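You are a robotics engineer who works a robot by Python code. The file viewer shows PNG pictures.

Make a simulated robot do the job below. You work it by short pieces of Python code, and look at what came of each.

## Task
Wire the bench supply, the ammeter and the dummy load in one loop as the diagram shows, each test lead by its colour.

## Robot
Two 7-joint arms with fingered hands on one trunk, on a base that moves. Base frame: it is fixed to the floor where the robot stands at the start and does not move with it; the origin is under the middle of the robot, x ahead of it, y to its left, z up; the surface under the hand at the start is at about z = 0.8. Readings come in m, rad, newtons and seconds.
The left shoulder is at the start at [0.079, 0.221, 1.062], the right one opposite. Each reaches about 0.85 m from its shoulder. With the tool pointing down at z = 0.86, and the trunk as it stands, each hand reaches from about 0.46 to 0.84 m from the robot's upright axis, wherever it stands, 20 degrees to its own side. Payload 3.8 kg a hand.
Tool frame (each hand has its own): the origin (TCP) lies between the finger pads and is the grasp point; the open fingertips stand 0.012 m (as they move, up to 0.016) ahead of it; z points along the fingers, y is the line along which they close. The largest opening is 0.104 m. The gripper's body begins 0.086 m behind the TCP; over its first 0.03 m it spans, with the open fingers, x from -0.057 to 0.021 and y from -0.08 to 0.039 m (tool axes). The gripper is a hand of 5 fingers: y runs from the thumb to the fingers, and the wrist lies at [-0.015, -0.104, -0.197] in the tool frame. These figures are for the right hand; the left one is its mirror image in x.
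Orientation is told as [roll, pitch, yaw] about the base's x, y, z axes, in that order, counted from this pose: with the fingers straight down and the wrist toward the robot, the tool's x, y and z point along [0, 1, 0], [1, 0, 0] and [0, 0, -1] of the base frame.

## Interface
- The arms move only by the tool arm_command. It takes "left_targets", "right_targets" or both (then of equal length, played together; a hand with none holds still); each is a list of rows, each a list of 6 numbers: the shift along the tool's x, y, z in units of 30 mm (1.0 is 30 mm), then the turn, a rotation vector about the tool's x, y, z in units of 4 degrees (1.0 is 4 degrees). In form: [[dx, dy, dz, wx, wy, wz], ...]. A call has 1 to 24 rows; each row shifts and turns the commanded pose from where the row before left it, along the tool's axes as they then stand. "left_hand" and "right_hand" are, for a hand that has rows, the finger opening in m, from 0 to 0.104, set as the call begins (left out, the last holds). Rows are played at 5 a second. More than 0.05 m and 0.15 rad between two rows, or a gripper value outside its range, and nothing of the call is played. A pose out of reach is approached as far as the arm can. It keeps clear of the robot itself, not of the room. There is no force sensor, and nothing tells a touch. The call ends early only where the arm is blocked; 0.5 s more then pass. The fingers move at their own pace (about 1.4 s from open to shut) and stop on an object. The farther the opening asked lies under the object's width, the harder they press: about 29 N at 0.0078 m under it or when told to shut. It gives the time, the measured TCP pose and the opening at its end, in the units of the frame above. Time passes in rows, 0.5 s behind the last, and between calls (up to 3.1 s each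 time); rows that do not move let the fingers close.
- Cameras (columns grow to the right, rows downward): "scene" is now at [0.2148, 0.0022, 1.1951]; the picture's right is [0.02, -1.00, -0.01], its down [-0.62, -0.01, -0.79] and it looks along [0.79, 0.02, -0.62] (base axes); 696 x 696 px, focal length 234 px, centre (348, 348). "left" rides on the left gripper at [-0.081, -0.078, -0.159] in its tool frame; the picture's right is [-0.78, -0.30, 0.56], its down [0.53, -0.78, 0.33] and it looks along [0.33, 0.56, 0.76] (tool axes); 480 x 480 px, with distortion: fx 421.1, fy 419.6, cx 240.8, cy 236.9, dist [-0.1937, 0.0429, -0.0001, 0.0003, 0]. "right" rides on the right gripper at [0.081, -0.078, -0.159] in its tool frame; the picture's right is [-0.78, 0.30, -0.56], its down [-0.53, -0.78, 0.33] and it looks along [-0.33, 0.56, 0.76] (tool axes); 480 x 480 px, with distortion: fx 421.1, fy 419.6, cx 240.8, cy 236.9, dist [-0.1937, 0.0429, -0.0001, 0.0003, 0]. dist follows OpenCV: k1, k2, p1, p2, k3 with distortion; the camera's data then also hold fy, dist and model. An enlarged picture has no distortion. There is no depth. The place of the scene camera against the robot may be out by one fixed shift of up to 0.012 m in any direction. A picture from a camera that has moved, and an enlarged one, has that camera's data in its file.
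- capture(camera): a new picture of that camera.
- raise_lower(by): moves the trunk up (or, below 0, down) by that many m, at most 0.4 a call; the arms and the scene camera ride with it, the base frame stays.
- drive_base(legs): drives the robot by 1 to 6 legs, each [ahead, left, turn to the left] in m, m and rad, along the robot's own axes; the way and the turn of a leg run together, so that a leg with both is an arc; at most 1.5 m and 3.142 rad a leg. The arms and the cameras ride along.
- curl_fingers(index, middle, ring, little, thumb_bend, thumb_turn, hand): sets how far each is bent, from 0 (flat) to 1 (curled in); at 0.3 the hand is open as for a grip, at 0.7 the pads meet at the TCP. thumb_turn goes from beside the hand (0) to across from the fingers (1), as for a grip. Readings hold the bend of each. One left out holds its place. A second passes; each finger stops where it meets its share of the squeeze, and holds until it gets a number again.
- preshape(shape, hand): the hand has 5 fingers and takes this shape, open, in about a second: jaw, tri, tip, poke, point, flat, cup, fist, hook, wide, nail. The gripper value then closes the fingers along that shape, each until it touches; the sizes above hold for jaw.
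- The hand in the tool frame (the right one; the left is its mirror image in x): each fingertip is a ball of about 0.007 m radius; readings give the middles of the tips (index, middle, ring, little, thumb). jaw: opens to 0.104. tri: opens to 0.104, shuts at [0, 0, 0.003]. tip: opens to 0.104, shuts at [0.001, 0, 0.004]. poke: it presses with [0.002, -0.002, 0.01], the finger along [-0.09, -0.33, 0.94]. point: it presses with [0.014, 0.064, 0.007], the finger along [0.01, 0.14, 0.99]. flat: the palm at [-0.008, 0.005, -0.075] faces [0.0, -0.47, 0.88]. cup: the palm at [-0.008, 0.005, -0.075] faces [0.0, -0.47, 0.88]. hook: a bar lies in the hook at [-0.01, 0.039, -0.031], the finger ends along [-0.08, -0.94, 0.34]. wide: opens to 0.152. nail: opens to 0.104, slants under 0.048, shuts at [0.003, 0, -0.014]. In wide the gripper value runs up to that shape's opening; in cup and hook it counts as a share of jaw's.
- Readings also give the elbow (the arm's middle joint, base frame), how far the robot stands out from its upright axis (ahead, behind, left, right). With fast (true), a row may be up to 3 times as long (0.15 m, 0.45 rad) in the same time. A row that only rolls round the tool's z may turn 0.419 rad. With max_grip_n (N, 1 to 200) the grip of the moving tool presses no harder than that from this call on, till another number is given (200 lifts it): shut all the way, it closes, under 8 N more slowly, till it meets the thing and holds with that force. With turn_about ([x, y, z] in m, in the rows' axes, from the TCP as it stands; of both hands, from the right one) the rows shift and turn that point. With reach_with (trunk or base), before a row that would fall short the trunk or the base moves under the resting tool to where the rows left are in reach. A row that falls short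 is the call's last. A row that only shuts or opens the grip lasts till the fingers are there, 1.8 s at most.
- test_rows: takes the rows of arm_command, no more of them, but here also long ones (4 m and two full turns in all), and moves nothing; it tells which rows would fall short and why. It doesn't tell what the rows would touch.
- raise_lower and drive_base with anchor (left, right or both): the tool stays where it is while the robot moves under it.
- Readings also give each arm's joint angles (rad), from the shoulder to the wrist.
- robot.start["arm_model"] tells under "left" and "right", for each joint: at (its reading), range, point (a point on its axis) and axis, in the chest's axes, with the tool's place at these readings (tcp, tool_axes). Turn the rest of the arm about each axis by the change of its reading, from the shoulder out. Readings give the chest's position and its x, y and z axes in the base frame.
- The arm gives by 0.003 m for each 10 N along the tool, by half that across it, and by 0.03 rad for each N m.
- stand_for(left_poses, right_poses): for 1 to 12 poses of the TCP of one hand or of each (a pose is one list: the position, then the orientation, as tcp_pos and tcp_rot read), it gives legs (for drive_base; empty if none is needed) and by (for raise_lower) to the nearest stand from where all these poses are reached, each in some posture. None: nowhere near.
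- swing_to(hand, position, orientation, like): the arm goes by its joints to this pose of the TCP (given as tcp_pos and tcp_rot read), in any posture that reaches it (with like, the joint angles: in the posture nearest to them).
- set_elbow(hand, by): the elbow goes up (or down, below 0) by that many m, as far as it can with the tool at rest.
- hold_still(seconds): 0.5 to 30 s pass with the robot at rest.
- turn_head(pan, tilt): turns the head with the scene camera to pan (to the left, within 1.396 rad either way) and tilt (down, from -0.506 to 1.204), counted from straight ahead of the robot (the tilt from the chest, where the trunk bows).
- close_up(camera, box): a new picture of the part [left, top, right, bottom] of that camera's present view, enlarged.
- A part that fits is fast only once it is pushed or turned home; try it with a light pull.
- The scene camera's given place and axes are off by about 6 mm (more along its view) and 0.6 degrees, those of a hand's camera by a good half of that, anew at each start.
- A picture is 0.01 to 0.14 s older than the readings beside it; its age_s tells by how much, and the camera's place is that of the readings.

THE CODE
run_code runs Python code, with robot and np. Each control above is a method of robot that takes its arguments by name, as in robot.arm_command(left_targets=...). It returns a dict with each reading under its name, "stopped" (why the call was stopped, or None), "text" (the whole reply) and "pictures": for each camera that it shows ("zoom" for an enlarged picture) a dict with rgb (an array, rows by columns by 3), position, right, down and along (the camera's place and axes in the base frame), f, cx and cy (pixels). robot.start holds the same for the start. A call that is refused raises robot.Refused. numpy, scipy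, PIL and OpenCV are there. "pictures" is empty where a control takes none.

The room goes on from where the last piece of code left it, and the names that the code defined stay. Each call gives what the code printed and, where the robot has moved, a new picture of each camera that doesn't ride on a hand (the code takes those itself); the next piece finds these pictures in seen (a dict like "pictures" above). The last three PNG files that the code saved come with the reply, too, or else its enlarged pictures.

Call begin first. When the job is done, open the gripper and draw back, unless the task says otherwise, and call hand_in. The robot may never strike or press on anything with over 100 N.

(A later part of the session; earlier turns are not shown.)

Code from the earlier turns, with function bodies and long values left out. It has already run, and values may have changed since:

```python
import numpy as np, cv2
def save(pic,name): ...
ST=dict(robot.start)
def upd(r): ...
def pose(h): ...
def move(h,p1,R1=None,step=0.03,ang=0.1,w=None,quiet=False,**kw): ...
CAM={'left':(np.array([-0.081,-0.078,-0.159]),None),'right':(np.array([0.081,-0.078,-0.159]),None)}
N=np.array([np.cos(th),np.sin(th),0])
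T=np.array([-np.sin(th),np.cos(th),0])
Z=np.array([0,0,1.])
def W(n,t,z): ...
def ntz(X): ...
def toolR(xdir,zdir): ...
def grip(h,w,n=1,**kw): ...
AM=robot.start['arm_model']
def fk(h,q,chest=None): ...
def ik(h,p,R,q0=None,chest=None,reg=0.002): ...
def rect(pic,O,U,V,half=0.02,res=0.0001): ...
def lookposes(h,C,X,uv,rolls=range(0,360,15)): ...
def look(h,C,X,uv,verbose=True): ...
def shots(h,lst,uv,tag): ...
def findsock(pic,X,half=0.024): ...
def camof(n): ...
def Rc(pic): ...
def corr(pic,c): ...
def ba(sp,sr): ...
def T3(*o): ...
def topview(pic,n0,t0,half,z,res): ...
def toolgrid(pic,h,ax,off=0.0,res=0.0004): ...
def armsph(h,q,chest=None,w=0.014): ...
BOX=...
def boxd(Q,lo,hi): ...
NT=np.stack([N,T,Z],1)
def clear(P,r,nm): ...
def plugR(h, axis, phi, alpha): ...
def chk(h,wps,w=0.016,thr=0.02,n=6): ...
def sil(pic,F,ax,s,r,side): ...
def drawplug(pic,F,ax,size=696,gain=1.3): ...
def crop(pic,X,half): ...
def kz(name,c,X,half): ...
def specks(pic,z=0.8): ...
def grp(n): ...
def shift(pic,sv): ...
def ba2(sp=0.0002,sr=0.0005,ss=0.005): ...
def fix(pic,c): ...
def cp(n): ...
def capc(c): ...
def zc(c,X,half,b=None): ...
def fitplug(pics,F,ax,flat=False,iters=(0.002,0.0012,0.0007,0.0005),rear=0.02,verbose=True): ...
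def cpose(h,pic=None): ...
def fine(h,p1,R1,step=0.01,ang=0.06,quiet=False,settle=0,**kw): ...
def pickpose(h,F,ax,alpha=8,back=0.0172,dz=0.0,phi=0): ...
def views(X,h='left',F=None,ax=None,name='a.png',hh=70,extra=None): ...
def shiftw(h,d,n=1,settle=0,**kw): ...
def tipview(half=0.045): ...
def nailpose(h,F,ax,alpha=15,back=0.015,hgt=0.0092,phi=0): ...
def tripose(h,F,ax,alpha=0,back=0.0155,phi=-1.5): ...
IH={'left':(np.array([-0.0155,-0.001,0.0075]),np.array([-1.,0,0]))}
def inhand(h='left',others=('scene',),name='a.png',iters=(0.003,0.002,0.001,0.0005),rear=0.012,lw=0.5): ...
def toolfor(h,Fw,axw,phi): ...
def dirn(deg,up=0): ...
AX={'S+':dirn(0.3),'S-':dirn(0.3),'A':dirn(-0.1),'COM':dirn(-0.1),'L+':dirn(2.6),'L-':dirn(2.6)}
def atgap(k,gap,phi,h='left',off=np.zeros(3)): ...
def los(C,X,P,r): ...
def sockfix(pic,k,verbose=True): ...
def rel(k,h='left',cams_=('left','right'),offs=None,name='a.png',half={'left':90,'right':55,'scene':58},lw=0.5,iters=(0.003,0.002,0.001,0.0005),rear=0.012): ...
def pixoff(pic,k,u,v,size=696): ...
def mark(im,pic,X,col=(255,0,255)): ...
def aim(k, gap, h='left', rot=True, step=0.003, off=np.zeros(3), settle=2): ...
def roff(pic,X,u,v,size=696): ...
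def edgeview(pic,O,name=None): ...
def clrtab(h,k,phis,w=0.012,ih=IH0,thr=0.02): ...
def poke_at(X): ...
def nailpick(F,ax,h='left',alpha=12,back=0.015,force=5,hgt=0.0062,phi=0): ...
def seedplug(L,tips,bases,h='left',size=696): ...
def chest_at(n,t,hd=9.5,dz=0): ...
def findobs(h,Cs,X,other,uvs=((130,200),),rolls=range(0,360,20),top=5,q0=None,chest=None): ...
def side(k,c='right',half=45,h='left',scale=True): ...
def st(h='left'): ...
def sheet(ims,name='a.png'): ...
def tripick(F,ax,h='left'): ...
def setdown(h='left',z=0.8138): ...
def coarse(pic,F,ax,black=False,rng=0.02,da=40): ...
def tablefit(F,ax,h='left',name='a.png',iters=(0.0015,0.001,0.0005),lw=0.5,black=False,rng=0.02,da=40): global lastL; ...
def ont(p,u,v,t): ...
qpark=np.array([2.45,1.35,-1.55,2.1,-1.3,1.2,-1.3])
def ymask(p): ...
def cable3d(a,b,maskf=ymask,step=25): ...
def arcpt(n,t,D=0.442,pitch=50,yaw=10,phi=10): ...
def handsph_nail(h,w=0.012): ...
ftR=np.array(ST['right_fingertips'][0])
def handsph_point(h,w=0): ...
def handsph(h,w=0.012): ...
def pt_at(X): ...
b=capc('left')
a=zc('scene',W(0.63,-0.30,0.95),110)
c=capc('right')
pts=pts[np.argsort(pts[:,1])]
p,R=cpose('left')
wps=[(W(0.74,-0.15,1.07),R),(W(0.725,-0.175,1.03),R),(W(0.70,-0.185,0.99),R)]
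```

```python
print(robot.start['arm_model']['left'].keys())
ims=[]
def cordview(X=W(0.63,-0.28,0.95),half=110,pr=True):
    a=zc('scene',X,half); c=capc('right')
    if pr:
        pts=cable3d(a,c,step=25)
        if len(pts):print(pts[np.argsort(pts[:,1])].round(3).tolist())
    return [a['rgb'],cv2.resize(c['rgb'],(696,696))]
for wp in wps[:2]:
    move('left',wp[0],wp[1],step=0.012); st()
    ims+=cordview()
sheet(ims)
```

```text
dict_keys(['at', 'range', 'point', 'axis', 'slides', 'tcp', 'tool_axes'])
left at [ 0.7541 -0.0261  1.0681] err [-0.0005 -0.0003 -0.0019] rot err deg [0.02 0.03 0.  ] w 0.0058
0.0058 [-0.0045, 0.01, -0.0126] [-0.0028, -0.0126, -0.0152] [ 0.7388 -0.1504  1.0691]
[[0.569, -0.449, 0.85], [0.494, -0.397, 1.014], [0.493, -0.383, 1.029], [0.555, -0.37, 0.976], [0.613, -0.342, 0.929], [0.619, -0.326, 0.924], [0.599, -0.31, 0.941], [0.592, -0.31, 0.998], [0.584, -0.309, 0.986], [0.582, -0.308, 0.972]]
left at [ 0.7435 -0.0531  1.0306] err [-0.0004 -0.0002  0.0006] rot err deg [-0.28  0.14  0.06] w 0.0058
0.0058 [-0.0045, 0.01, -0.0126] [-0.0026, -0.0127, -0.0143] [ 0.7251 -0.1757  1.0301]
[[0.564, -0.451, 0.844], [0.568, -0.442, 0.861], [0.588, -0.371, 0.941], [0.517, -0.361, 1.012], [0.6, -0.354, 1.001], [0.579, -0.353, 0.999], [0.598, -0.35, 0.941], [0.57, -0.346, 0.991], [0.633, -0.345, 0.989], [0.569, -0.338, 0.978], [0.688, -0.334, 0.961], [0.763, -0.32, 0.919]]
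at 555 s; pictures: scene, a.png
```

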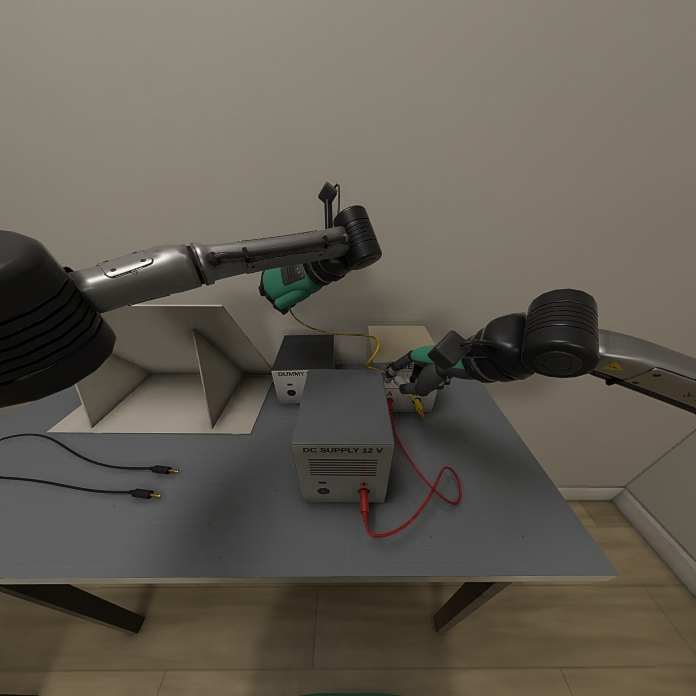

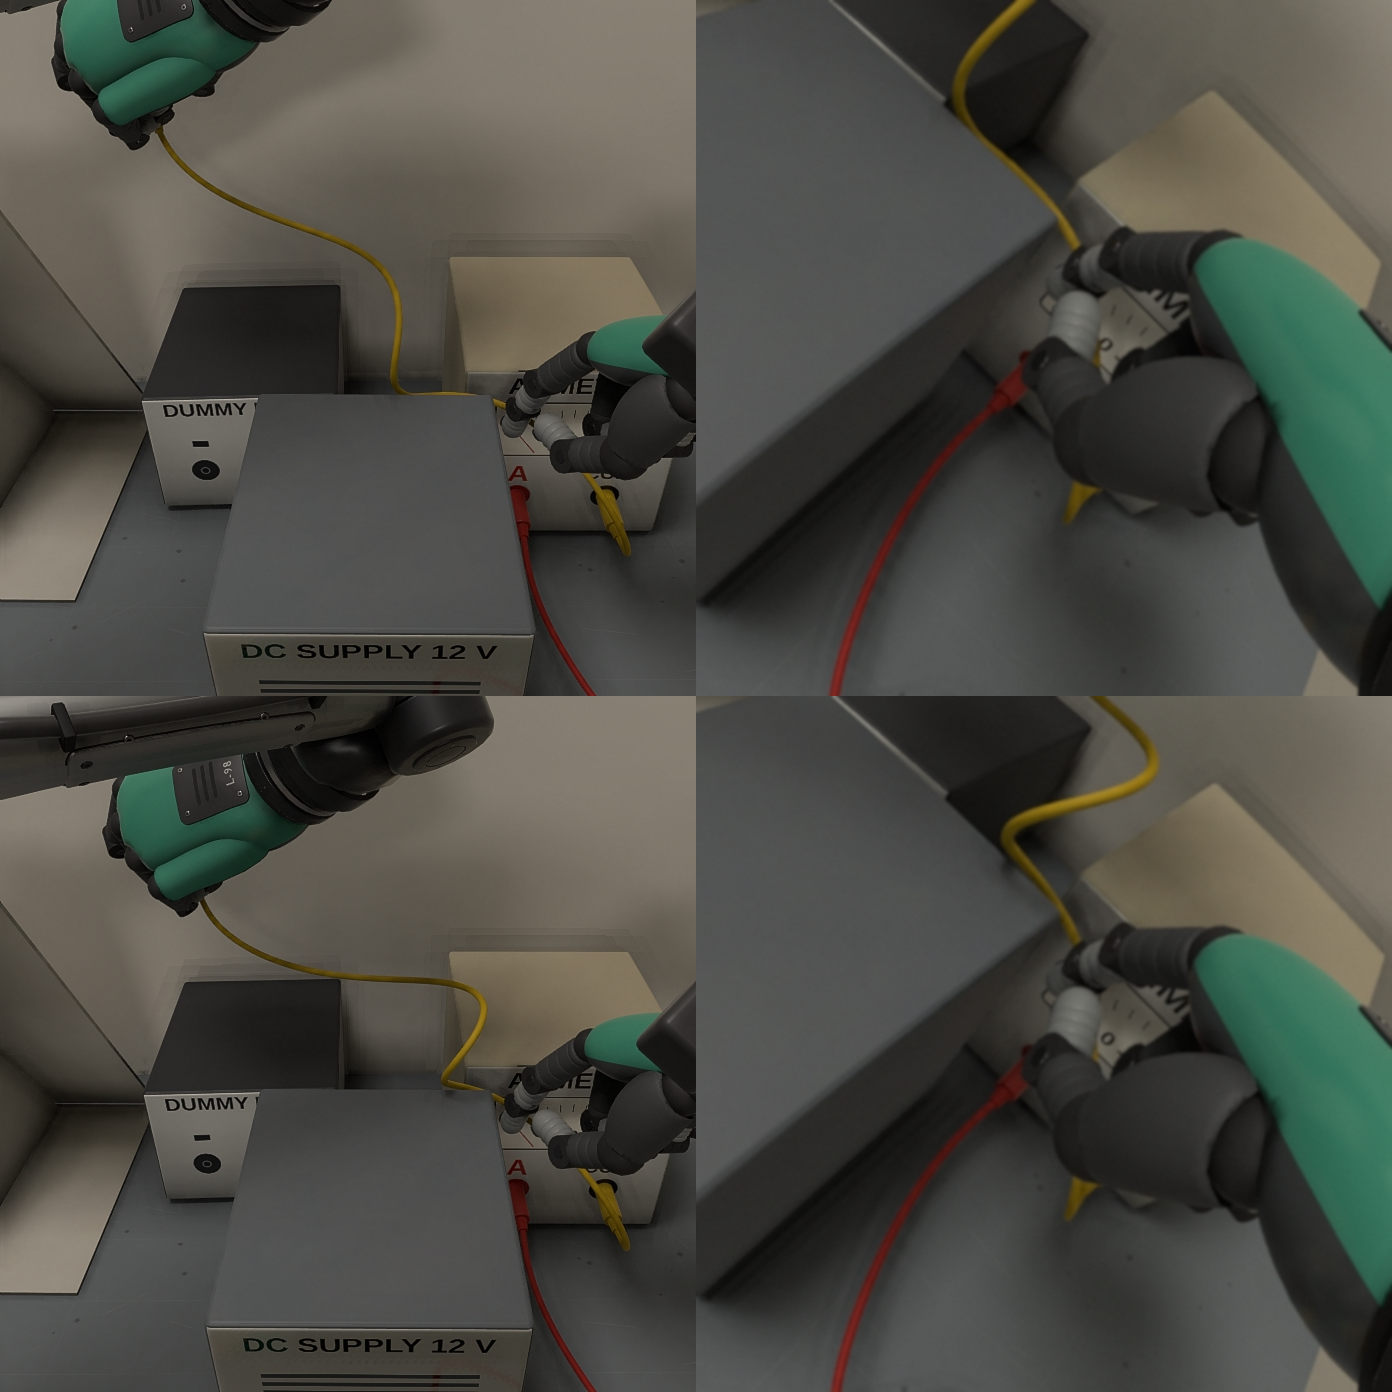

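```python
print(AM['left']['range'])
print(ST['left_joint angles'], ntz(np.array(ST['chest_position'])) if 'chest_position' in ST else [k for k in ST.keys()])
def tf(n,t,z,yaw,pit,phi): return toolfor('left',W(n,t,z),dirn(yaw,pit),phi)
wps=[tf(0.73,-0.19,1.04,10,25,25),tf(0.71,-0.20,1.01,5,20,40),tf(0.67,-0.20,0.97,5,15,42),tf(0.62,-0.20,0.93,0,5,42),tf(0.595,-0.205,0.87,0,0,42),tf(0.595,-0.21,0.84,-5,0,42)]
for i in range(len(wps)): chk('left',wps[:i+1],w=0.006)
```

```text
[[-1.15192, 2.96706], [-0.40143, 2.56563], [-2.56563, 2.56563], [0.03491, 2.51327], [-2.86234, 2.86234], [-2.00713, 2.00713], [-3.00197, 3.00197]]
[2.056, 0.195, -1.679, 1.183, 0.897, -2.002, 2.89] ['stopped', 'text', 'time', 'left_tcp_pos', 'left_tcp_rot', 'left_width', 'left_shape', 'left_bend', 'left_fingertips', 'left_joint angles', 'left_elbow', 'right_tcp_pos', 'right_tcp_rot', 'right_width', 'right_shape', 'right_bend', 'right_fingertips', 'right_joint angles', 'right_elbow', 'trunk travel left (down, up)', 'robot x, y, heading', 'stands out', 'chest position', 'chest axes', 'head pan, tilt', 'pictures', 'arm_model', "left joints allow a turn about the tool's z of", "right joints allow a turn about the tool's z of", 'cut short', 'left hand out of reach, approached as far as the arm can']
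chk {} q [ 1.99  0.46 -1.45  1.4   1.1  -1.74  2.75]
chk {} q [ 1.87  0.64 -1.34  1.56  1.25 -1.55  2.67]
chk {'board': (0.0193, 'index')} q [ 1.8   0.73 -1.34  1.72  1.31 -1.54  2.74]
chk {'board': (0.0193, 'index'), 'supply': (0.0188, 'thumb')} q [ 1.74  0.79 -1.34  1.8   1.44 -1.59  2.69]
chk {'board': (0.0171, 'wrist'), 'supply': (0.0053, 'thumb')} q [ 1.66  0.81 -1.39  1.85  1.43 -1.54  2.72]
chk {'board': (0.0141, 'wrist'), 'supply': (0.0017, 'thumb'), 'table': (0.0175, 'index')} q [ 1.61  0.8  -1.42  1.82  1.4  -1.49  2.62]
at 555 s; pictures: none, as the robot has not moved
```

```python
ims=[]
for wp in wps[:2]:
    move('left',wp[0],wp[1],step=0.012,ang=0.06); st()
    ims+=cordview(pr=False)
sheet(ims)
```

```text
left at [ 0.7429 -0.0724  1.0256] err [0.0002 0.0005 0.0022] rot err deg [ 0.04 -0.33 -0.12] w 0.0058
0.0058 [-0.0045, 0.01, -0.0126] [-0.0026, -0.0127, -0.0143] [ 0.7198 -0.1951  1.0237]
left at [ 0.7232 -0.0887  0.995 ] err [ 0.0001 -0.0003 -0.0004] rot err deg [ 0.24 -0.11  0.39] w 0.0055
0.0055 [-0.0041, 0.0077, -0.0141] [-0.0031, -0.013, -0.0149] [ 0.6985 -0.2077  0.995 ]
at 559 s; pictures: scene, a.png
```

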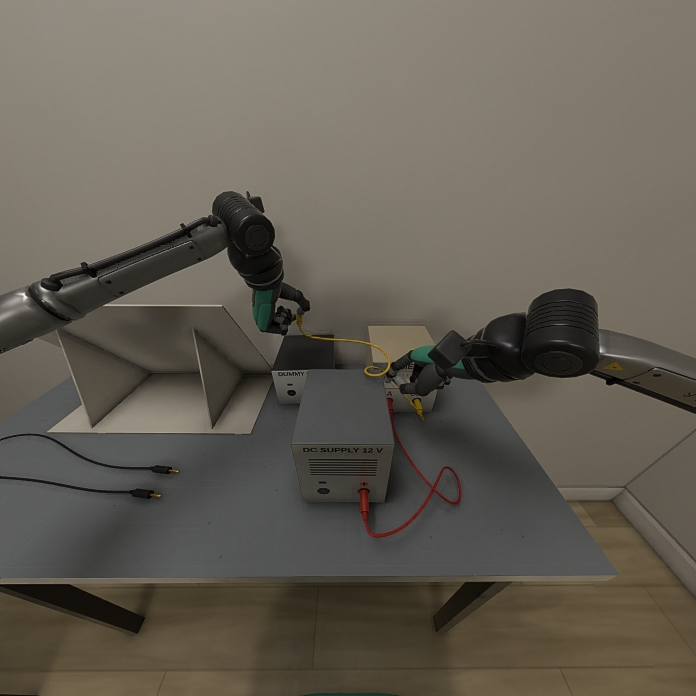

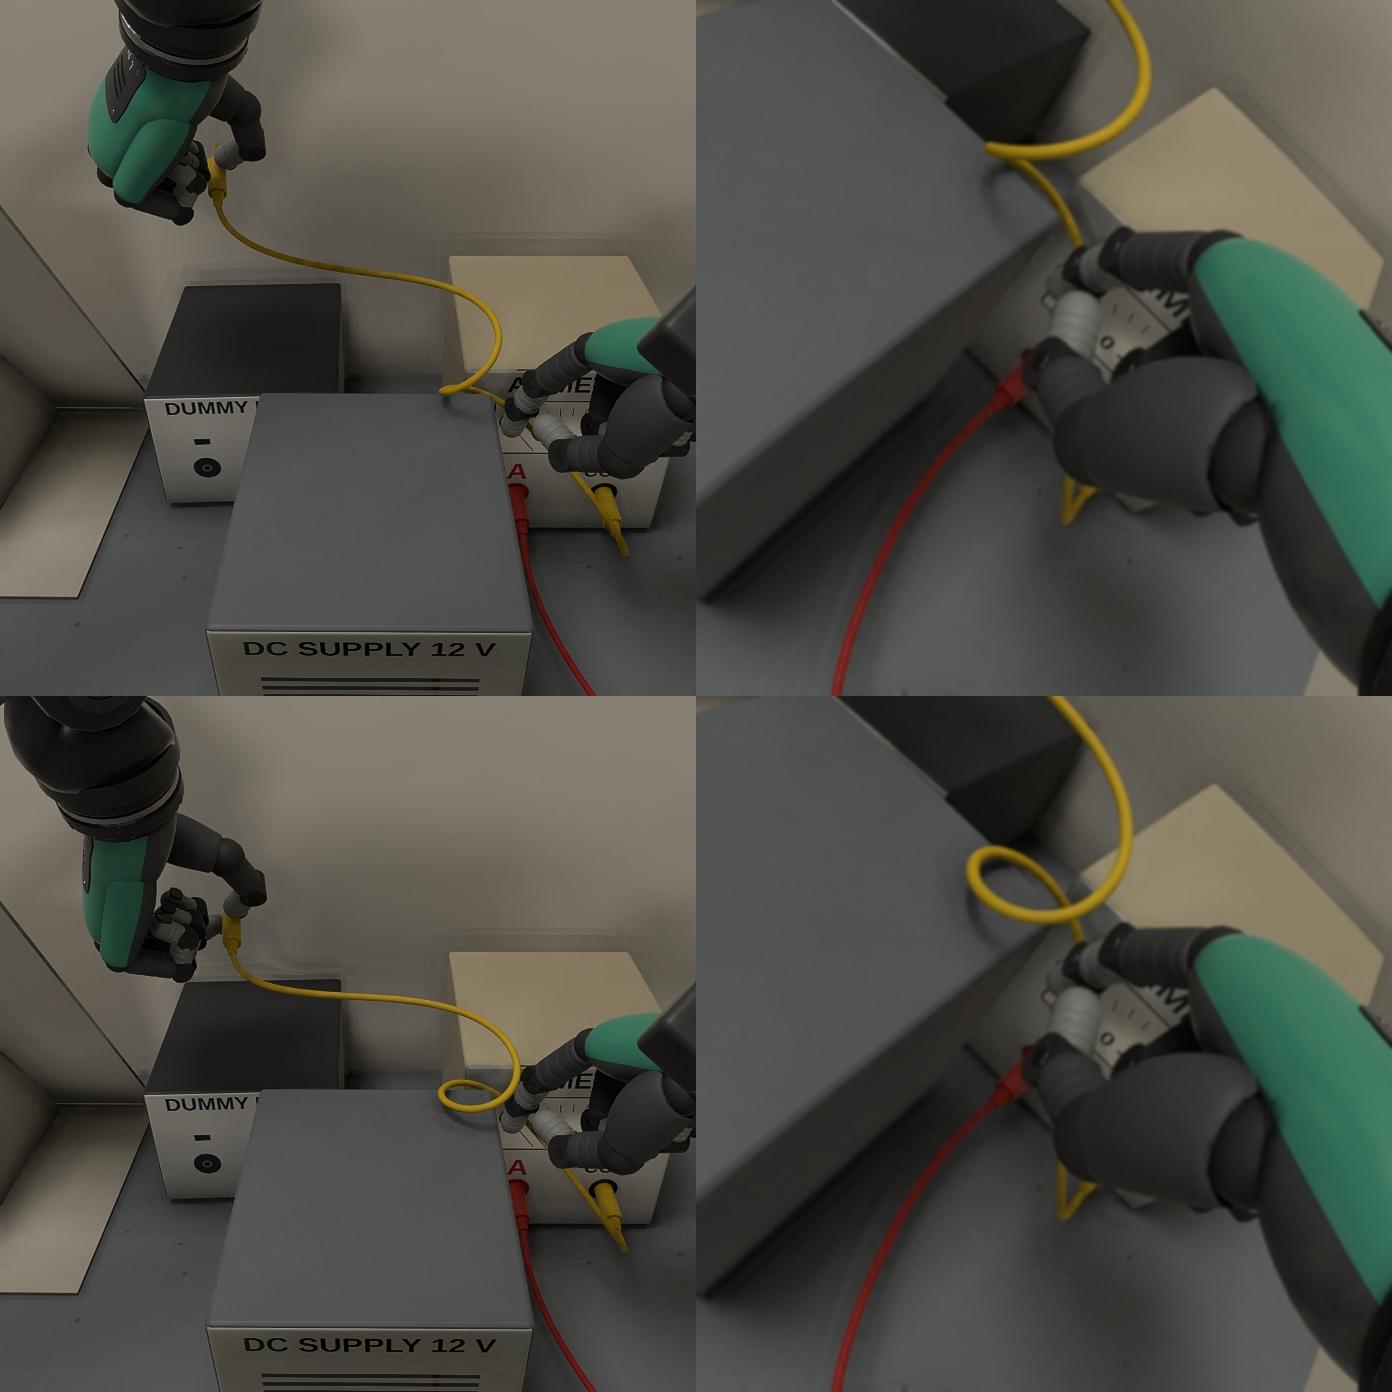

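```python
F,ax,L=inhand('left',iters=(0.005,0.003,0.002,0.001,0.0005))
print(ntz(F),ntz(ax))
```

```text
fit F [ 0.7025 -0.2017  1.0103] tip [ 0.7196 -0.1986  1.0149] ax [0.9512 0.1735 0.255 ] n 87 med res mm 0.031273680079318716 dr [-0.0001 -0.0001]
in hand F [-0.0116 -0.0042 -0.0116] ax [-0.9783  0.0938  0.185 ] tip [-0.0292 -0.0025 -0.0083]
[ 0.7025 -0.2017  1.0103] [0.9512 0.1735 0.255 ]
at 559 s; pictures: a.png
```

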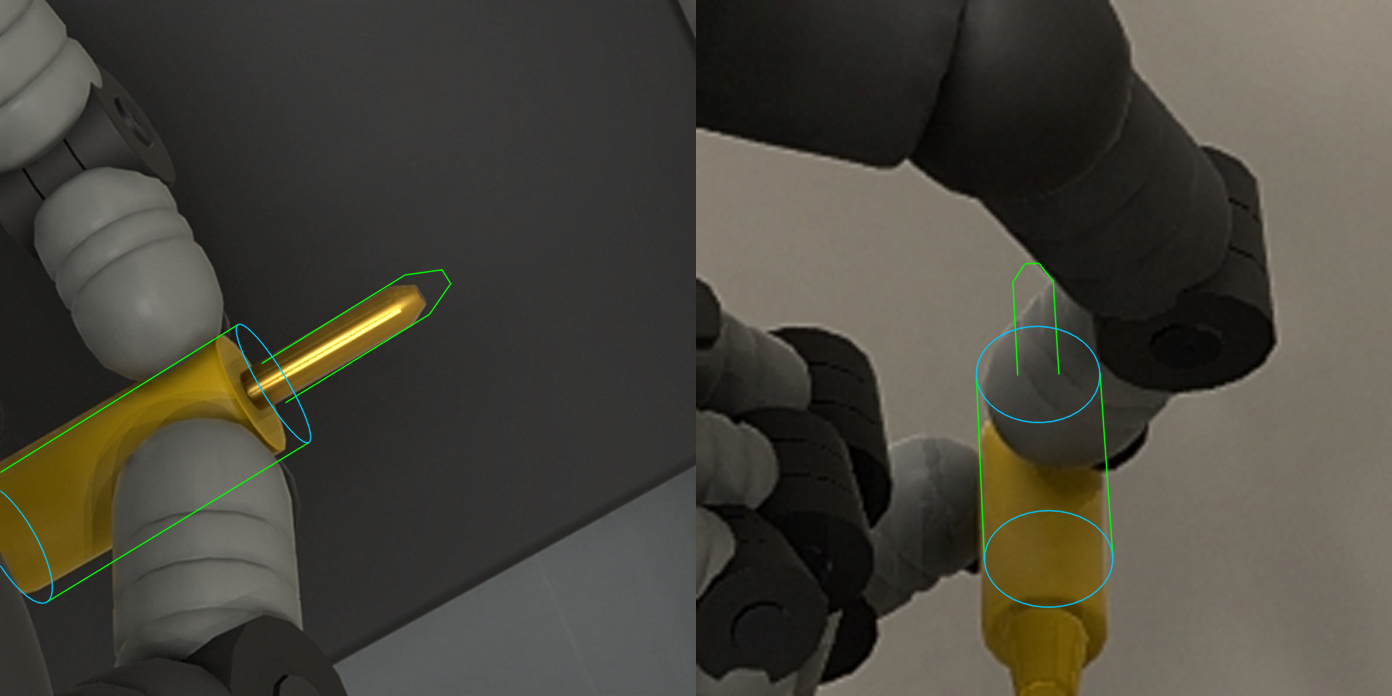

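```python
p,R=cpose('left')
f0,a0=IH['left']
cdir=(f0-CAM['left'][0]);cdir/=np.linalg.norm(cdir)
IH['left']=(f0-a0*0.003+cdir*0.003,a0)
F,ax,L=inhand('left',iters=(0.002,0.001,0.0005,0.0005),rear=0.024)
print(ST['left_fingertips'])
```

```text
fit F [ 0.7    -0.2023  1.008 ] tip [ 0.7174 -0.1998  1.012 ] ax [0.9652 0.136  0.2233] n 88 med res mm 0.015969582094147818 dr [-0.0001 -0.0001]
in hand F [-0.0083 -0.0035 -0.0109] ax [-0.9684  0.0857  0.2343] tip [-0.0257 -0.0019 -0.0067]
[[-0.0041, 0.0077, -0.0141], [0.0079, -0.0022, -0.058], [0.0257, -0.004, -0.0658], [0.0373, -0.005, -0.0691], [-0.0031, -0.013, -0.0149]]
at 559 s; pictures: a.png
```

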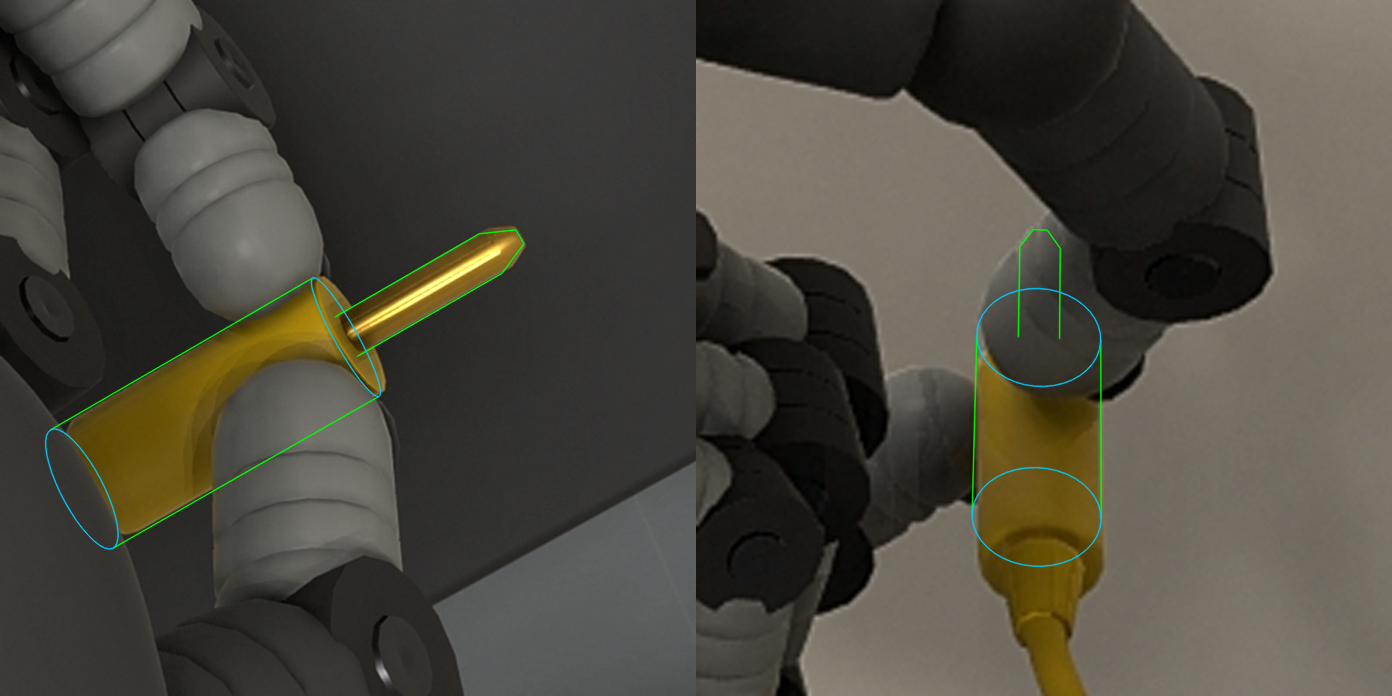

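```python
print(BOX)
def clr(p,R,h='left',w=0.006,q0=None):
    q,e=ik(h,p,R,q0);P,r,nm=armsph(h,q,w=w);c=clear(P,r,nm)
    return {k:v for k,v in c.items() if v[0]<0.02},round(e,4),q.round(2)
qL=np.array([1.61,0.8,-1.42,1.82,1.4,-1.49,2.62])
for phi in (30,35,40,45):
    for gap in (0.02,0.003,-0.013):
        p,R=atgap('L+',gap,phi);print(phi,gap,clr(p,R,q0=qL))
p,R=atgap('L+',-0.013,40)
for dz in (0.011,):
    print('regrip',clr(p-AX['L+']*dz,R,w=0.018,q0=qL))
```

```text
{'table': ([0.338, -0.655, 0.76], [0.79, 0.44, 0.8]), 'supply': ([0.4333, -0.361, 0.8], [0.582, -0.2335, 0.952]), 'load': ([0.642, -0.27, 0.8], [0.792, -0.145, 0.903]), 'amm': ([0.6157, -0.492, 0.8], [0.768, -0.354, 0.941]), 'wall': ([0.8, -2, 0], [1, 2, 3])}
30 0.02 ({'table': (0.0175, 'ring'), 'supply': (-0.0173, 'heel')}, np.float64(0.0), array([ 1.68,  0.61, -1.51,  1.77,  1.2 , -1.6 ,  2.83]))
30 0.003 ({'table': (0.0175, 'ring'), 'supply': (-0.0165, 'heel'), 'load': (0.0148, 'index')}, np.float64(0.0), array([ 1.68,  0.58, -1.51,  1.7 ,  1.2 , -1.59,  2.79]))
30 -0.013 ({'table': (0.0175, 'ring'), 'supply': (-0.0139, 'heel'), 'load': (-0.0011, 'index')}, np.float64(0.0), array([ 1.69,  0.55, -1.51,  1.63,  1.2 , -1.57,  2.75]))
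35 0.02 ({'table': (0.0147, 'ring'), 'supply': (-0.0113, 'thumb')}, np.float64(0.0), array([ 1.65,  0.66, -1.48,  1.8 ,  1.21, -1.53,  2.82]))
35 0.003 ({'table': (0.0147, 'ring'), 'supply': (-0.0076, 'heel'), 'load': (0.0148, 'index')}, np.float64(0.0), array([ 1.66,  0.63, -1.48,  1.73,  1.22, -1.52,  2.78]))
35 -0.013 ({'table': (0.0147, 'ring'), 'supply': (-0.0069, 'flange'), 'load': (-0.0012, 'index')}, np.float64(0.0), array([ 1.66,  0.6 , -1.48,  1.65,  1.22, -1.51,  2.74]))
40 0.02 ({'table': (0.012, 'ring'), 'supply': (-0.0065, 'thumb')}, np.float64(0.0), array([ 1.62,  0.71, -1.45,  1.82,  1.23, -1.46,  2.81]))
40 0.003 ({'table': (0.012, 'ring'), 'supply': (-0.0038, 'flange'), 'load': (0.0147, 'index')}, np.float64(0.0), array([ 1.62,  0.68, -1.45,  1.75,  1.24, -1.45,  2.77]))
40 -0.013 ({'table': (0.012, 'ring'), 'supply': (-0.0035, 'flange'), 'load': (-0.0012, 'index')}, np.float64(0.0), array([ 1.63,  0.65, -1.45,  1.68,  1.25, -1.44,  2.73]))
45 0.02 ({'table': (0.0095, 'ring'), 'supply': (-0.0057, 'thumb')}, np.float64(0.0), array([ 1.58,  0.76, -1.42,  1.84,  1.25, -1.38,  2.79]))
45 0.003 ({'table': (0.0095, 'ring'), 'supply': (0.0033, 'flange'), 'load': (0.0147, 'index')}, np.float64(0.0), array([ 1.59,  0.72, -1.42,  1.77,  1.26, -1.37,  2.75]))
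45 -0.013 ({'table': (0.0095, 'ring'), 'supply': (0.004, 'flange'), 'load': (-0.0013, 'index')}, np.float64(0.0), array([ 1.6 ,  0.69, -1.42,  1.7 ,  1.27, -1.36,  2.71]))
regrip ({'table': (0.0111, 'index'), 'supply': (-0.0037, 'flange'), 'load': (0.0094, 'index')}, np.float64(0.0), array([ 1.63,  0.67, -1.45,  1.73,  1.24, -1.44,  2.75]))
at 559 s; pictures: none, as the robot has not moved
```

```python
print(AM['right']['range'])
pL,RL=cpose('left')
qLc=np.array(ST['left_joint angles'])
def armsph_n(h,q,chest=None,w=0.014):
    s=ST[h+'_shape'];ST[h+'_shape']='nail'
    try: return armsph(h,q,chest,w)
    finally: ST[h+'_shape']=s
def pinposes(tipX,ax):
    u=np.cross(Z,ax);u/=np.linalg.norm(u);v=np.cross(ax,u)
    for psi in range(0,360,15):
        y=v*np.cos(np.radians(psi))+u*np.sin(np.radians(psi))
        s=np.cross(y,-ax)
        for be in range(-90,91,15):
            z=-ax*np.cos(np.radians(be))+s*np.sin(np.radians(be));R=np.stack([np.cross(y,z),y,z],1)
            yield psi,be,tipX-R@np.array([0.003,0,-0.012]),R
def searchpin(pL,RL,chest=None,q0s=(qpark,)):
    ql,e=ik('left',pL,RL,qLc,chest)
    PO,rO,nO=armsph('left',ql,chest,w=0.006);cl=min(clear(PO,rO,nO).values())
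    F=pL+RL@IH['left'][0];ax=RL@IH['left'][1];out=[]
    Ph,rh,nh=handsph_nail('right',0.016);sh=fk('right',np.zeros(7),chest)[2][1]
    for psi,be,p,R in pinposes(F+ax*0.012,ax):
        P=Ph@R.T+p
        c=min(clear(P,rh,nh).values())
        if c[0]<0.01:continue
        D=np.linalg.norm(P[:,None]-PO[None],axis=2)-rh[:,None]-rO[None]
        if D.min()<-0.003:continue
        if np.linalg.norm(p+R@np.array([-0.014,-0.104,-0.197])-sh)>0.635:continue
        for q0 in q0s:
            q,e2=ik('right',p,R,q0,chest)
            if e2<0.001:
                P,r_,nm=armsph_n('right',q,chest,0.016);c=min(clear(P,r_,nm).values());D=np.linalg.norm(P[:,None]-PO[None],axis=2)-r_[:,None]-rO[None]
                i,j=np.unravel_index(D.argmin(),D.shape)
                out.append((round(D.min(),4),nm[i],nO[j],c,psi,be,q.round(2),p,R));break
    out.sort(key=lambda o:-o[0])
    print('left ik',round(e,4),cl)
    for o in out[:6]:print('   ',o[:7],ntz(o[8][:,2]).round(2))
    return out
import time;t0=time.time()
for pos in [(0.70,-0.20,1.01,8,13,40),(0.64,-0.22,1.06,0,20,40),(0.62,-0.24,1.08,-15,25,30)]:
    print(pos);o=searchpin(*tf(*pos))
print(time.time()-t0)
```

```text
[[-1.15192, 2.96706], [-0.40143, 2.56563], [-2.56563, 2.56563], [0.03491, 2.51327], [-2.86234, 2.86234], [-2.00713, 2.00713], [-3.00197, 3.00197]]
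(0.7, -0.2, 1.01, 8, 13, 40)
left ik 0.0 (0.0294, 'ring')
(0.64, -0.22, 1.06, 0, 20, 40)
left ik 0.0 (0.0384, 'middle')
    (np.float64(0.0069), 'index', 'index', (0.0762, 'wrist'), 60, -75, array([ 2.32,  0.11, -2.33,  0.87, -2.73, -1.12, -1.63])) [ 0.04  0.48 -0.87]
    (np.float64(0.0066), 'index', 'thumb', (0.0614, 'wrist'), 45, -75, array([ 2.17,  0.16, -2.19,  0.82, -2.65, -1.21, -1.8 ])) [-0.01  0.68 -0.73]
    (np.float64(0.0055), 'index', 'thumb', (0.0398, 'wrist'), 30, -75, array([ 2.01,  0.12, -2.1 ,  0.66, -2.53, -1.37, -1.93])) [-0.08  0.84 -0.54]
    (np.float64(0.0053), 'thumb', 'thumb', (0.0174, 'cam'), 195, 60, array([ 2.05,  0.07, -1.5 ,  0.69, -0.98,  1.57, -1.43])) [-0.39  0.84 -0.38]
    (np.float64(0.0045), 'index', 'thumb', (0.0114, 'wrist'), 15, -90, array([ 1.86,  0.29, -1.86,  0.94, -2.46, -1.21, -2.31])) [ 0.09  0.97 -0.24]
    (np.float64(0.0043), 'thumb', 'thumb', (0.0374, 'cam'), 180, 75, array([ 1.94,  0.38, -1.47,  1.16, -0.88,  1.13, -1.29])) [-0.24  0.97 -0.09]
(0.62, -0.24, 1.08, -15, 25, 30)
left ik 0.0 (0.0575, 'ring')
    (np.float64(0.0076), 'index', 'thumb', (0.046, 'wrist'), 45, -45, array([ 2.16,  0.08, -2.26,  0.62, -2.62, -1.47, -1.45])) [-0.29  0.59 -0.75]
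    (np.float64(0.0075), 'index', 'thumb', (0.0929, 'wrist'), 45, -60, array([ 2.3 ,  0.31, -2.2 ,  1.08, -2.69, -1.07, -1.65])) [-0.03  0.64 -0.77]
    (np.float64(0.0073), 'index', 'thumb', (0.1174, 'index'), 45, -75, array([ 2.38,  0.46, -2.17,  1.39, -2.66, -0.71, -1.88])) [ 0.23  0.65 -0.73]
    (np.float64(0.0065), 'index', 'thumb', (0.0704, 'wrist'), 30, -60, array([ 2.13,  0.32, -2.07,  0.99, -2.62, -1.2 , -1.85])) [-0.07  0.79 -0.6 ]
    (np.float64(0.0064), 'index', 'thumb', (0.0293, 'wrist'), 30, -45, array([ 2.01, -0.02, -2.25,  0.36, -2.46, -1.67, -1.59])) [-0.32  0.72 -0.62]
    (np.float64(0.0064), 'thumb', 'thumb', (0.0408, 'cam'), 195, 45, array([ 2.14,  0.17, -1.54,  0.86, -0.98,  1.61, -1.31])) [-0.37  0.81 -0.46]
6.701771259307861
at 559 s; pictures: none, as the robot has not moved
```

```python
qR0=np.array([1.94,0.38,-1.47,1.16,-0.88,1.13,-1.29])
def evalpin(pL,RL,psis,bes,w=0.02,s=0.012,top=4):
    ql,e=ik('left',pL,RL,qLc)
    PO,rO,nO=armsph('left',ql,w=0.008);cl=min(clear(PO,rO,nO).values())
    F=pL+RL@IH['left'][0];ax=RL@IH['left'][1];out=[]
    for psi,be,p,R in pinposes(F+ax*s,ax):
        if psi not in psis or be not in bes:continue
        q,e2=ik('right',p,R,qR0)
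        if e2>0.001:continue
        P,r_,nm=armsph_n('right',q,None,w);c=min(clear(P,r_,nm).values());D=np.linalg.norm(P[:,None]-PO[None],axis=2)-r_[:,None]-rO[None]
        i,j=np.unravel_index(D.argmin(),D.shape)
        out.append((round(float(D.min()),4),nm[i],nO[j],c,psi,be,q.round(2),p,R))
    out.sort(key=lambda o:-o[0])
    print('left ik',round(e,4),cl,ql.round(2))
    for o in out[:top]:print('   ',o[:7],ntz(o[8][:,2]).round(2))
    return out
for pos in [(0.65,-0.22,1.05,0,15,40),(0.65,-0.23,1.05,0,15,55),(0.65,-0.24,1.06,0,15,70),(0.64,-0.24,1.06,-10,15,60)]:
    print(pos);o=evalpin(*tf(*pos),psis=(150,165,180,195,210),bes=(60,75,90))
```

```text
(0.65, -0.22, 1.05, 0, 15, 40)
left ik 0.0 (0.0392, 'middle') [ 1.89  0.7  -1.24  1.74  1.29 -1.63  2.64]
    (0.006, 'thumb', 'thumb', (-0.005, 'cam'), 195, 60, array([ 2.04, -0.14, -1.54,  0.28, -0.92,  1.72, -1.57])) [-0.42  0.84 -0.35]
    (0.0055, 'thumb', 'thumb', (-0.0111, 'cam'), 180, 60, array([ 1.95,  0.01, -1.44,  0.47, -0.82,  1.6 , -1.65])) [-0.48  0.87 -0.13]
    (0.0051, 'thumb', 'thumb', (0.0169, 'cam'), 180, 75, array([ 1.92,  0.32, -1.47,  1.03, -0.84,  1.2 , -1.31])) [-0.25  0.97 -0.07]
    (0.0041, 'index', 'index', (-0.0181, 'cam'), 165, 60, array([ 1.85,  0.03, -1.33,  0.44, -0.72,  1.57, -1.83])) [-0.54  0.84  0.09]
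(0.65, -0.23, 1.05, 0, 15, 55)
left ik 0.0 (0.0436, 'palm') [ 1.77  0.78 -1.15  1.78  1.4  -1.42  2.61]
    (0.0055, 'thumb', 'thumb', (-0.0055, 'cam'), 195, 60, array([ 2.04, -0.07, -1.54,  0.38, -0.92,  1.7 , -1.54])) [-0.42  0.84 -0.35]
    (0.0051, 'thumb', 'thumb', (0.0248, 'cam'), 195, 75, array([ 2.05,  0.27, -1.57,  1.01, -0.94,  1.31, -1.15])) [-0.19  0.93 -0.31]
    (0.0041, 'index', 'index', (-0.0111, 'cam'), 180, 60, array([ 1.94,  0.06, -1.44,  0.52, -0.82,  1.59, -1.65])) [-0.48  0.87 -0.13]
    (0.0041, 'index', 'index', (0.0169, 'cam'), 180, 75, array([ 1.92,  0.34, -1.46,  1.05, -0.84,  1.21, -1.32])) [-0.25  0.97 -0.07]
(0.65, -0.24, 1.06, 0, 15, 70)
left ik 0.0 (0.0483, 'palm') [ 1.65  0.84 -1.05  1.78  1.53 -1.23  2.55]
    (0.0051, 'thumb', 'thumb', (0.0306, 'cam'), 210, 75, array([ 2.18,  0.15, -1.66,  0.89, -1.02,  1.48, -1.05])) [-0.12  0.84 -0.53]
    (0.0041, 'index', 'index', (-0.0055, 'cam'), 195, 60, array([ 2.06, -0.05, -1.54,  0.38, -0.91,  1.72, -1.54])) [-0.42  0.84 -0.35]
    (0.0041, 'index', 'index', (0.0248, 'cam'), 195, 75, array([ 2.07,  0.28, -1.57,  1.01, -0.94,  1.34, -1.15])) [-0.19  0.93 -0.31]
    (0.0029, 'middle', 'thumb', (0.0626, 'cam'), 195, 90, array([ 2.11,  0.44, -1.63,  1.33, -1.06,  1.04, -0.81])) [ 0.07  0.97 -0.25]
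(0.64, -0.24, 1.06, -10, 15, 60)
left ik 0.0 (0.0467, 'palm') [ 1.72  0.8  -1.07  1.73  1.54 -1.37  2.38]
    (0.0061, 'thumb', 'thumb', (0.0165, 'cam'), 210, 60, array([ 2.16,  0.02, -1.65,  0.65, -0.97,  1.68, -1.14])) [-0.24  0.8  -0.55]
    (0.0054, 'thumb', 'thumb', (0.018, 'cam'), 195, 60, array([ 2.08,  0.21, -1.57,  0.88, -0.9 ,  1.49, -1.21])) [-0.27  0.9  -0.35]
    (0.0049, 'thumb', 'thumb', (0.054, 'cam'), 195, 75, array([ 2.12,  0.39, -1.62,  1.24, -1.  ,  1.19, -0.88])) [-0.02  0.95 -0.31]
    (0.0043, 'middle', 'thumb', (0.054, 'cam'), 210, 75, array([ 2.22,  0.23, -1.7 ,  1.09, -1.04,  1.39, -0.78])) [ 0.02  0.85 -0.53]
at 559 s; pictures: none, as the robot has not moved
```

```python
p,R=pose('right')
w1=p-N*0.015-T*0.02; w2=w1-T*0.04+Z*0.05-N*0.01; w3=w2+Z*0.10-T*0.05
chk('right',[(w1,R),(w2,R),(w3,R)])
move('right',w1,R,step=0.006); move('right',w2,R,step=0.012)
ims=cordview(pr=False)
move('right',w3,R,step=0.025)
ims+=cordview(pr=False)
sheet(ims,'b.png')
F,ax,L=inhand('left',iters=(0.002,0.001,0.0005,0.0005),rear=0.024); st()
```

```text
chk {'supply': (0.012, 'index')} q [ 1.73  1.28 -0.87  2.1  -1.48  1.43 -2.58]
right at [ 0.582  -0.3391  0.9204] err [-0.0008  0.0011 -0.0004] rot err deg [0. 0. 0.] w 0.0
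right at [ 0.5793 -0.3828  0.9718] err [-0.0002 -0.0015  0.001 ] rot err deg [0. 0. 0.] w 0.0
right at [ 0.587  -0.4314  1.0706] err [-0.0008 -0.0008 -0.0002] rot err deg [0.1  0.06 0.01] w 0.0
fit F [ 0.6997 -0.2028  1.0077] tip [ 0.7167 -0.201   1.0133] ax [0.9466 0.0971 0.3074] n 87 med res mm 0.021738063716970627 dr [-0.0001 -0.0001]
in hand F [-0.0078 -0.0037 -0.0106] ax [-0.9811  0.0013  0.1933] tip [-0.0254 -0.0037 -0.0072]
0.0055 [-0.0044, 0.008, -0.0123] [-0.0023, -0.0131, -0.0159] [ 0.6984 -0.2078  0.9951]
at 564 s; pictures: scene, b.png, a.png
```

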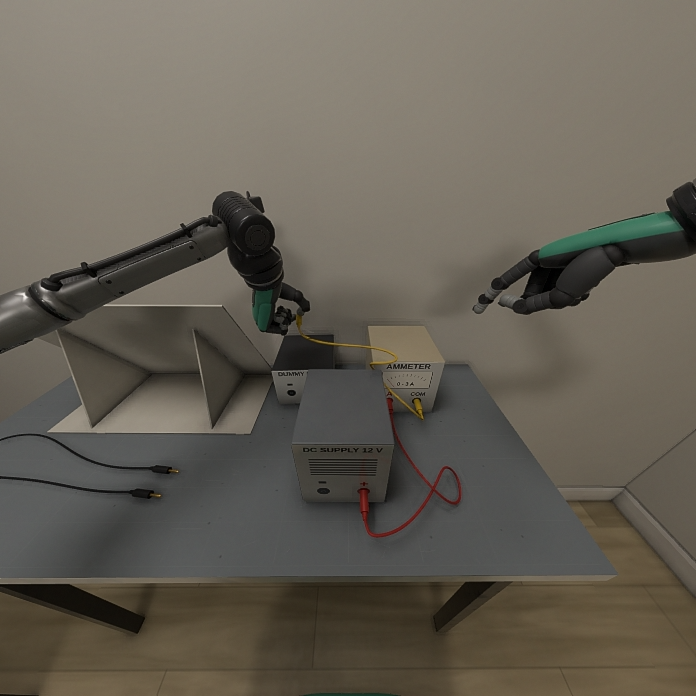

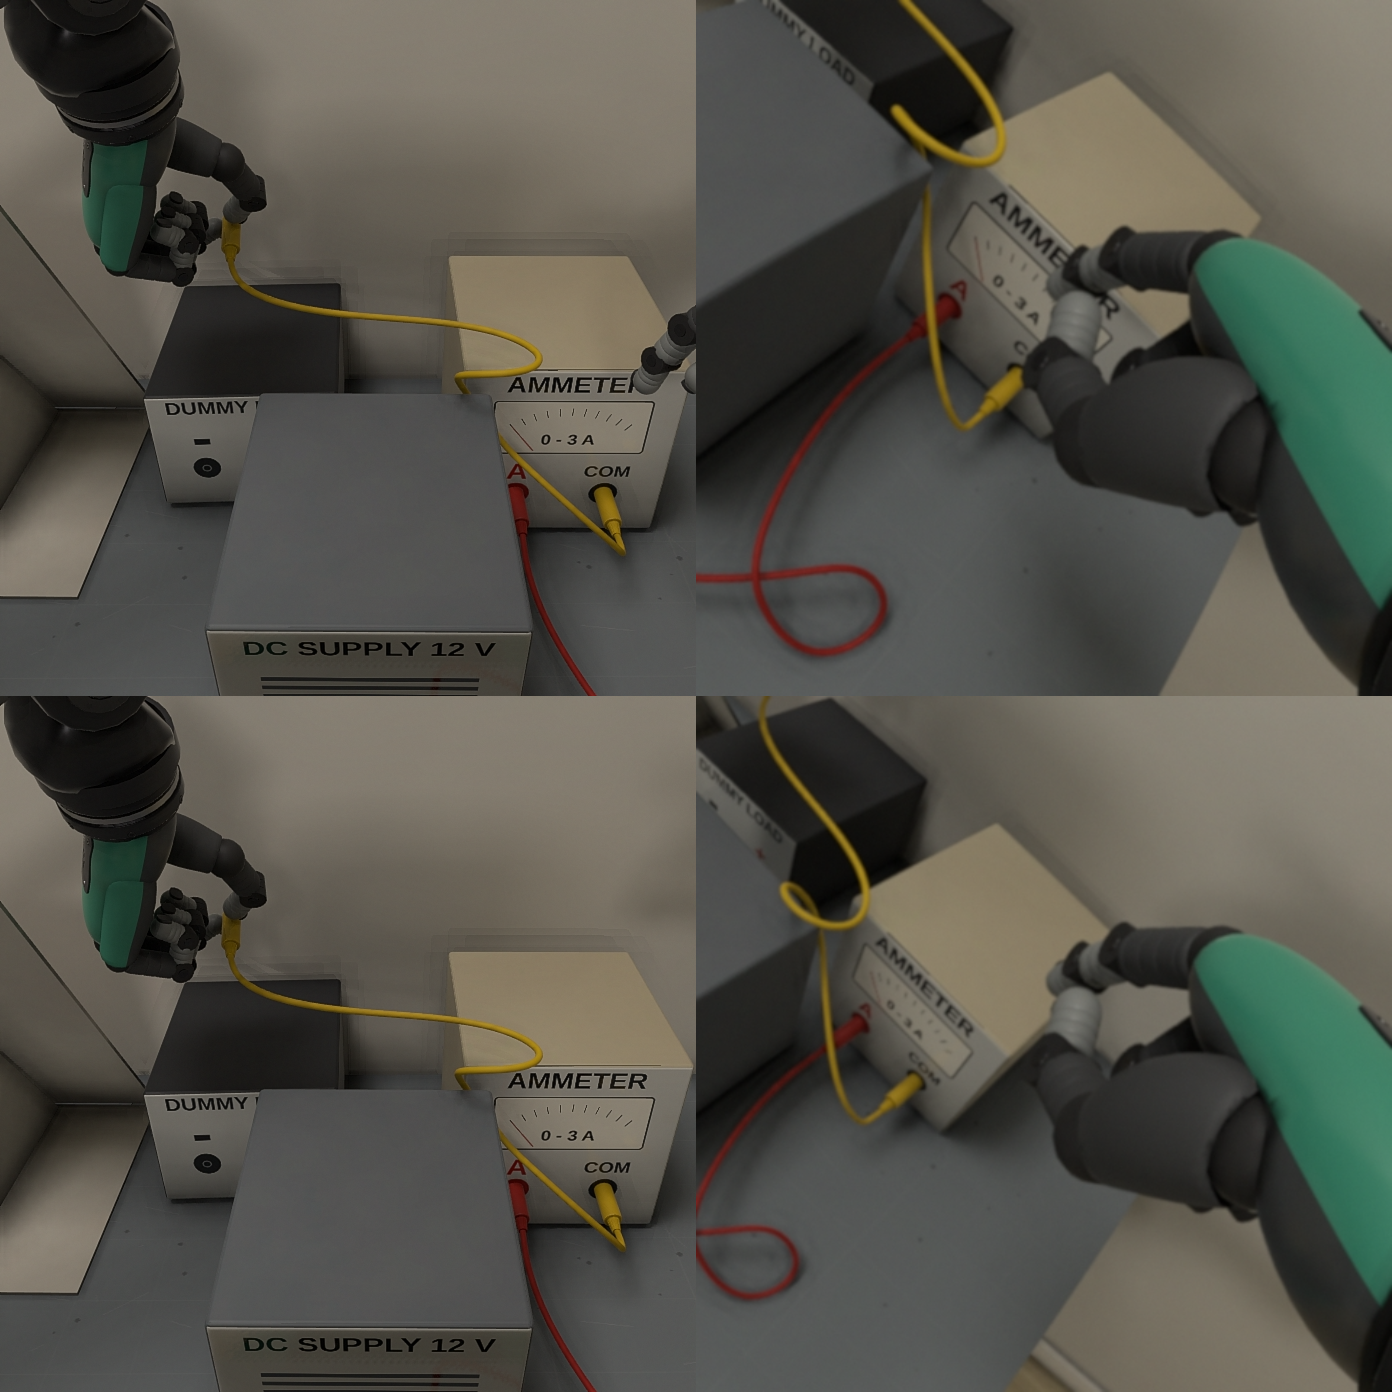

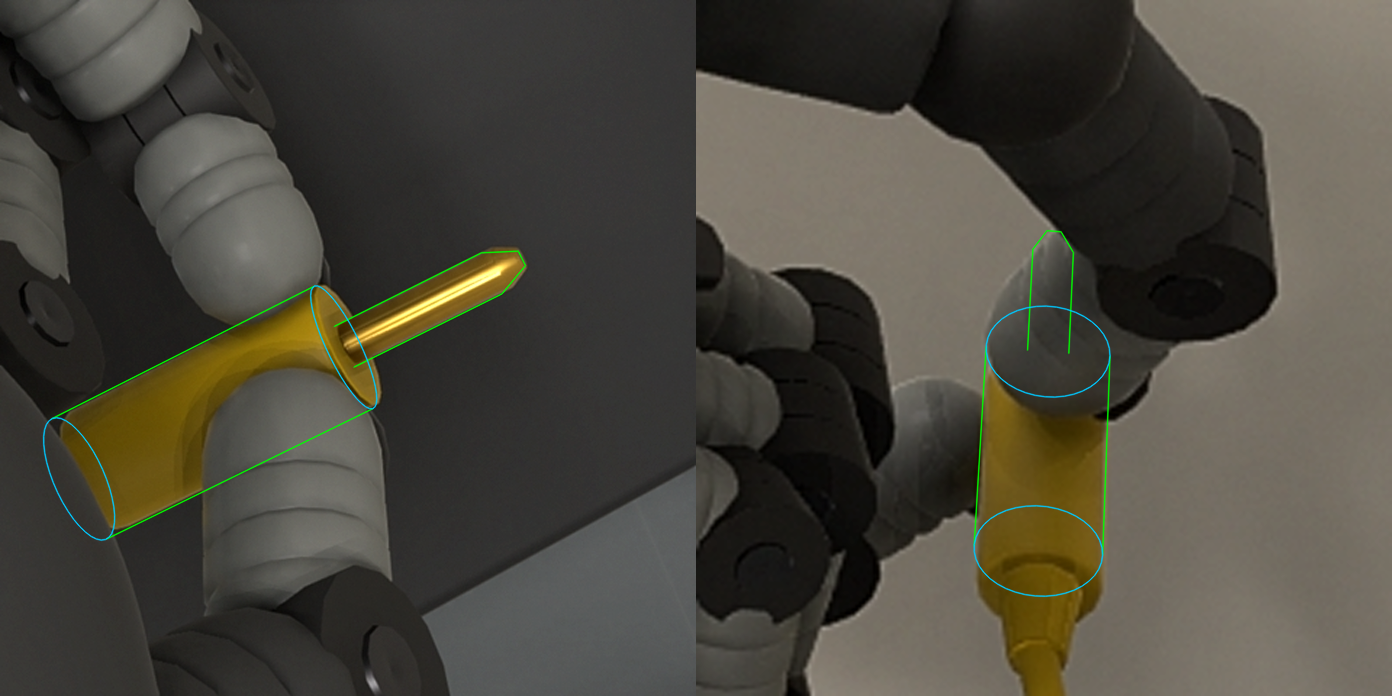

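```python
pH,RH=tf(0.645,-0.225,1.045,-2,16,48)
o=evalpin(pH,RH,psis=(180,195,210),bes=(75,))
sel=[x for x in o if x[4]==195][0];pP,RP,qP=sel[7],sel[8],sel[6]
upd(robot.preshape(shape='nail',hand='right')); grip('right',0.022,1)
hov=pP-RP[:,2]*0.07
qh,e=ik('right',hov,RP,qP);print(qh.round(2),e)
chk('right',[(hov-T*0.03,RP),(hov,RP)]); chk('left',[(pH,RH)],w=0.006)
print(ntz(hov),ntz(pose('right')[0]))
```

```text
left ik 0.0 (0.04, 'palm') [ 1.83  0.73 -1.18  1.72  1.41 -1.56  2.61]
    (0.0041, 'thumb', 'thumb', (0.0359, 'cam'), 195, 75, array([ 2.06,  0.3 , -1.59,  1.1 , -0.97,  1.25, -1.08])) [-0.15  0.94 -0.31]
    (0.0035, 'thumb', 'thumb', (0.0285, 'cam'), 180, 75, array([ 1.92,  0.38, -1.48,  1.14, -0.87,  1.13, -1.26])) [-0.21  0.97 -0.07]
    (0.0006, 'ring', 'thumb', (0.041, 'cam'), 210, 75, array([ 2.17,  0.16, -1.68,  0.98, -1.04,  1.41, -0.96])) [-0.09  0.84 -0.54]
[ 2.08  0.42 -1.57  1.09 -0.94  1.35 -1.16] 3.6041667696878752e-06
chk {} q [ 1.81  0.35 -1.07  1.09 -1.37  1.56 -1.07]
chk {} q [ 1.83  0.73 -1.18  1.72  1.41 -1.56  2.61]
[ 0.6622 -0.2805  1.0658] [ 0.5079 -0.5222  1.0702]
at 567 s; pictures: scene
```

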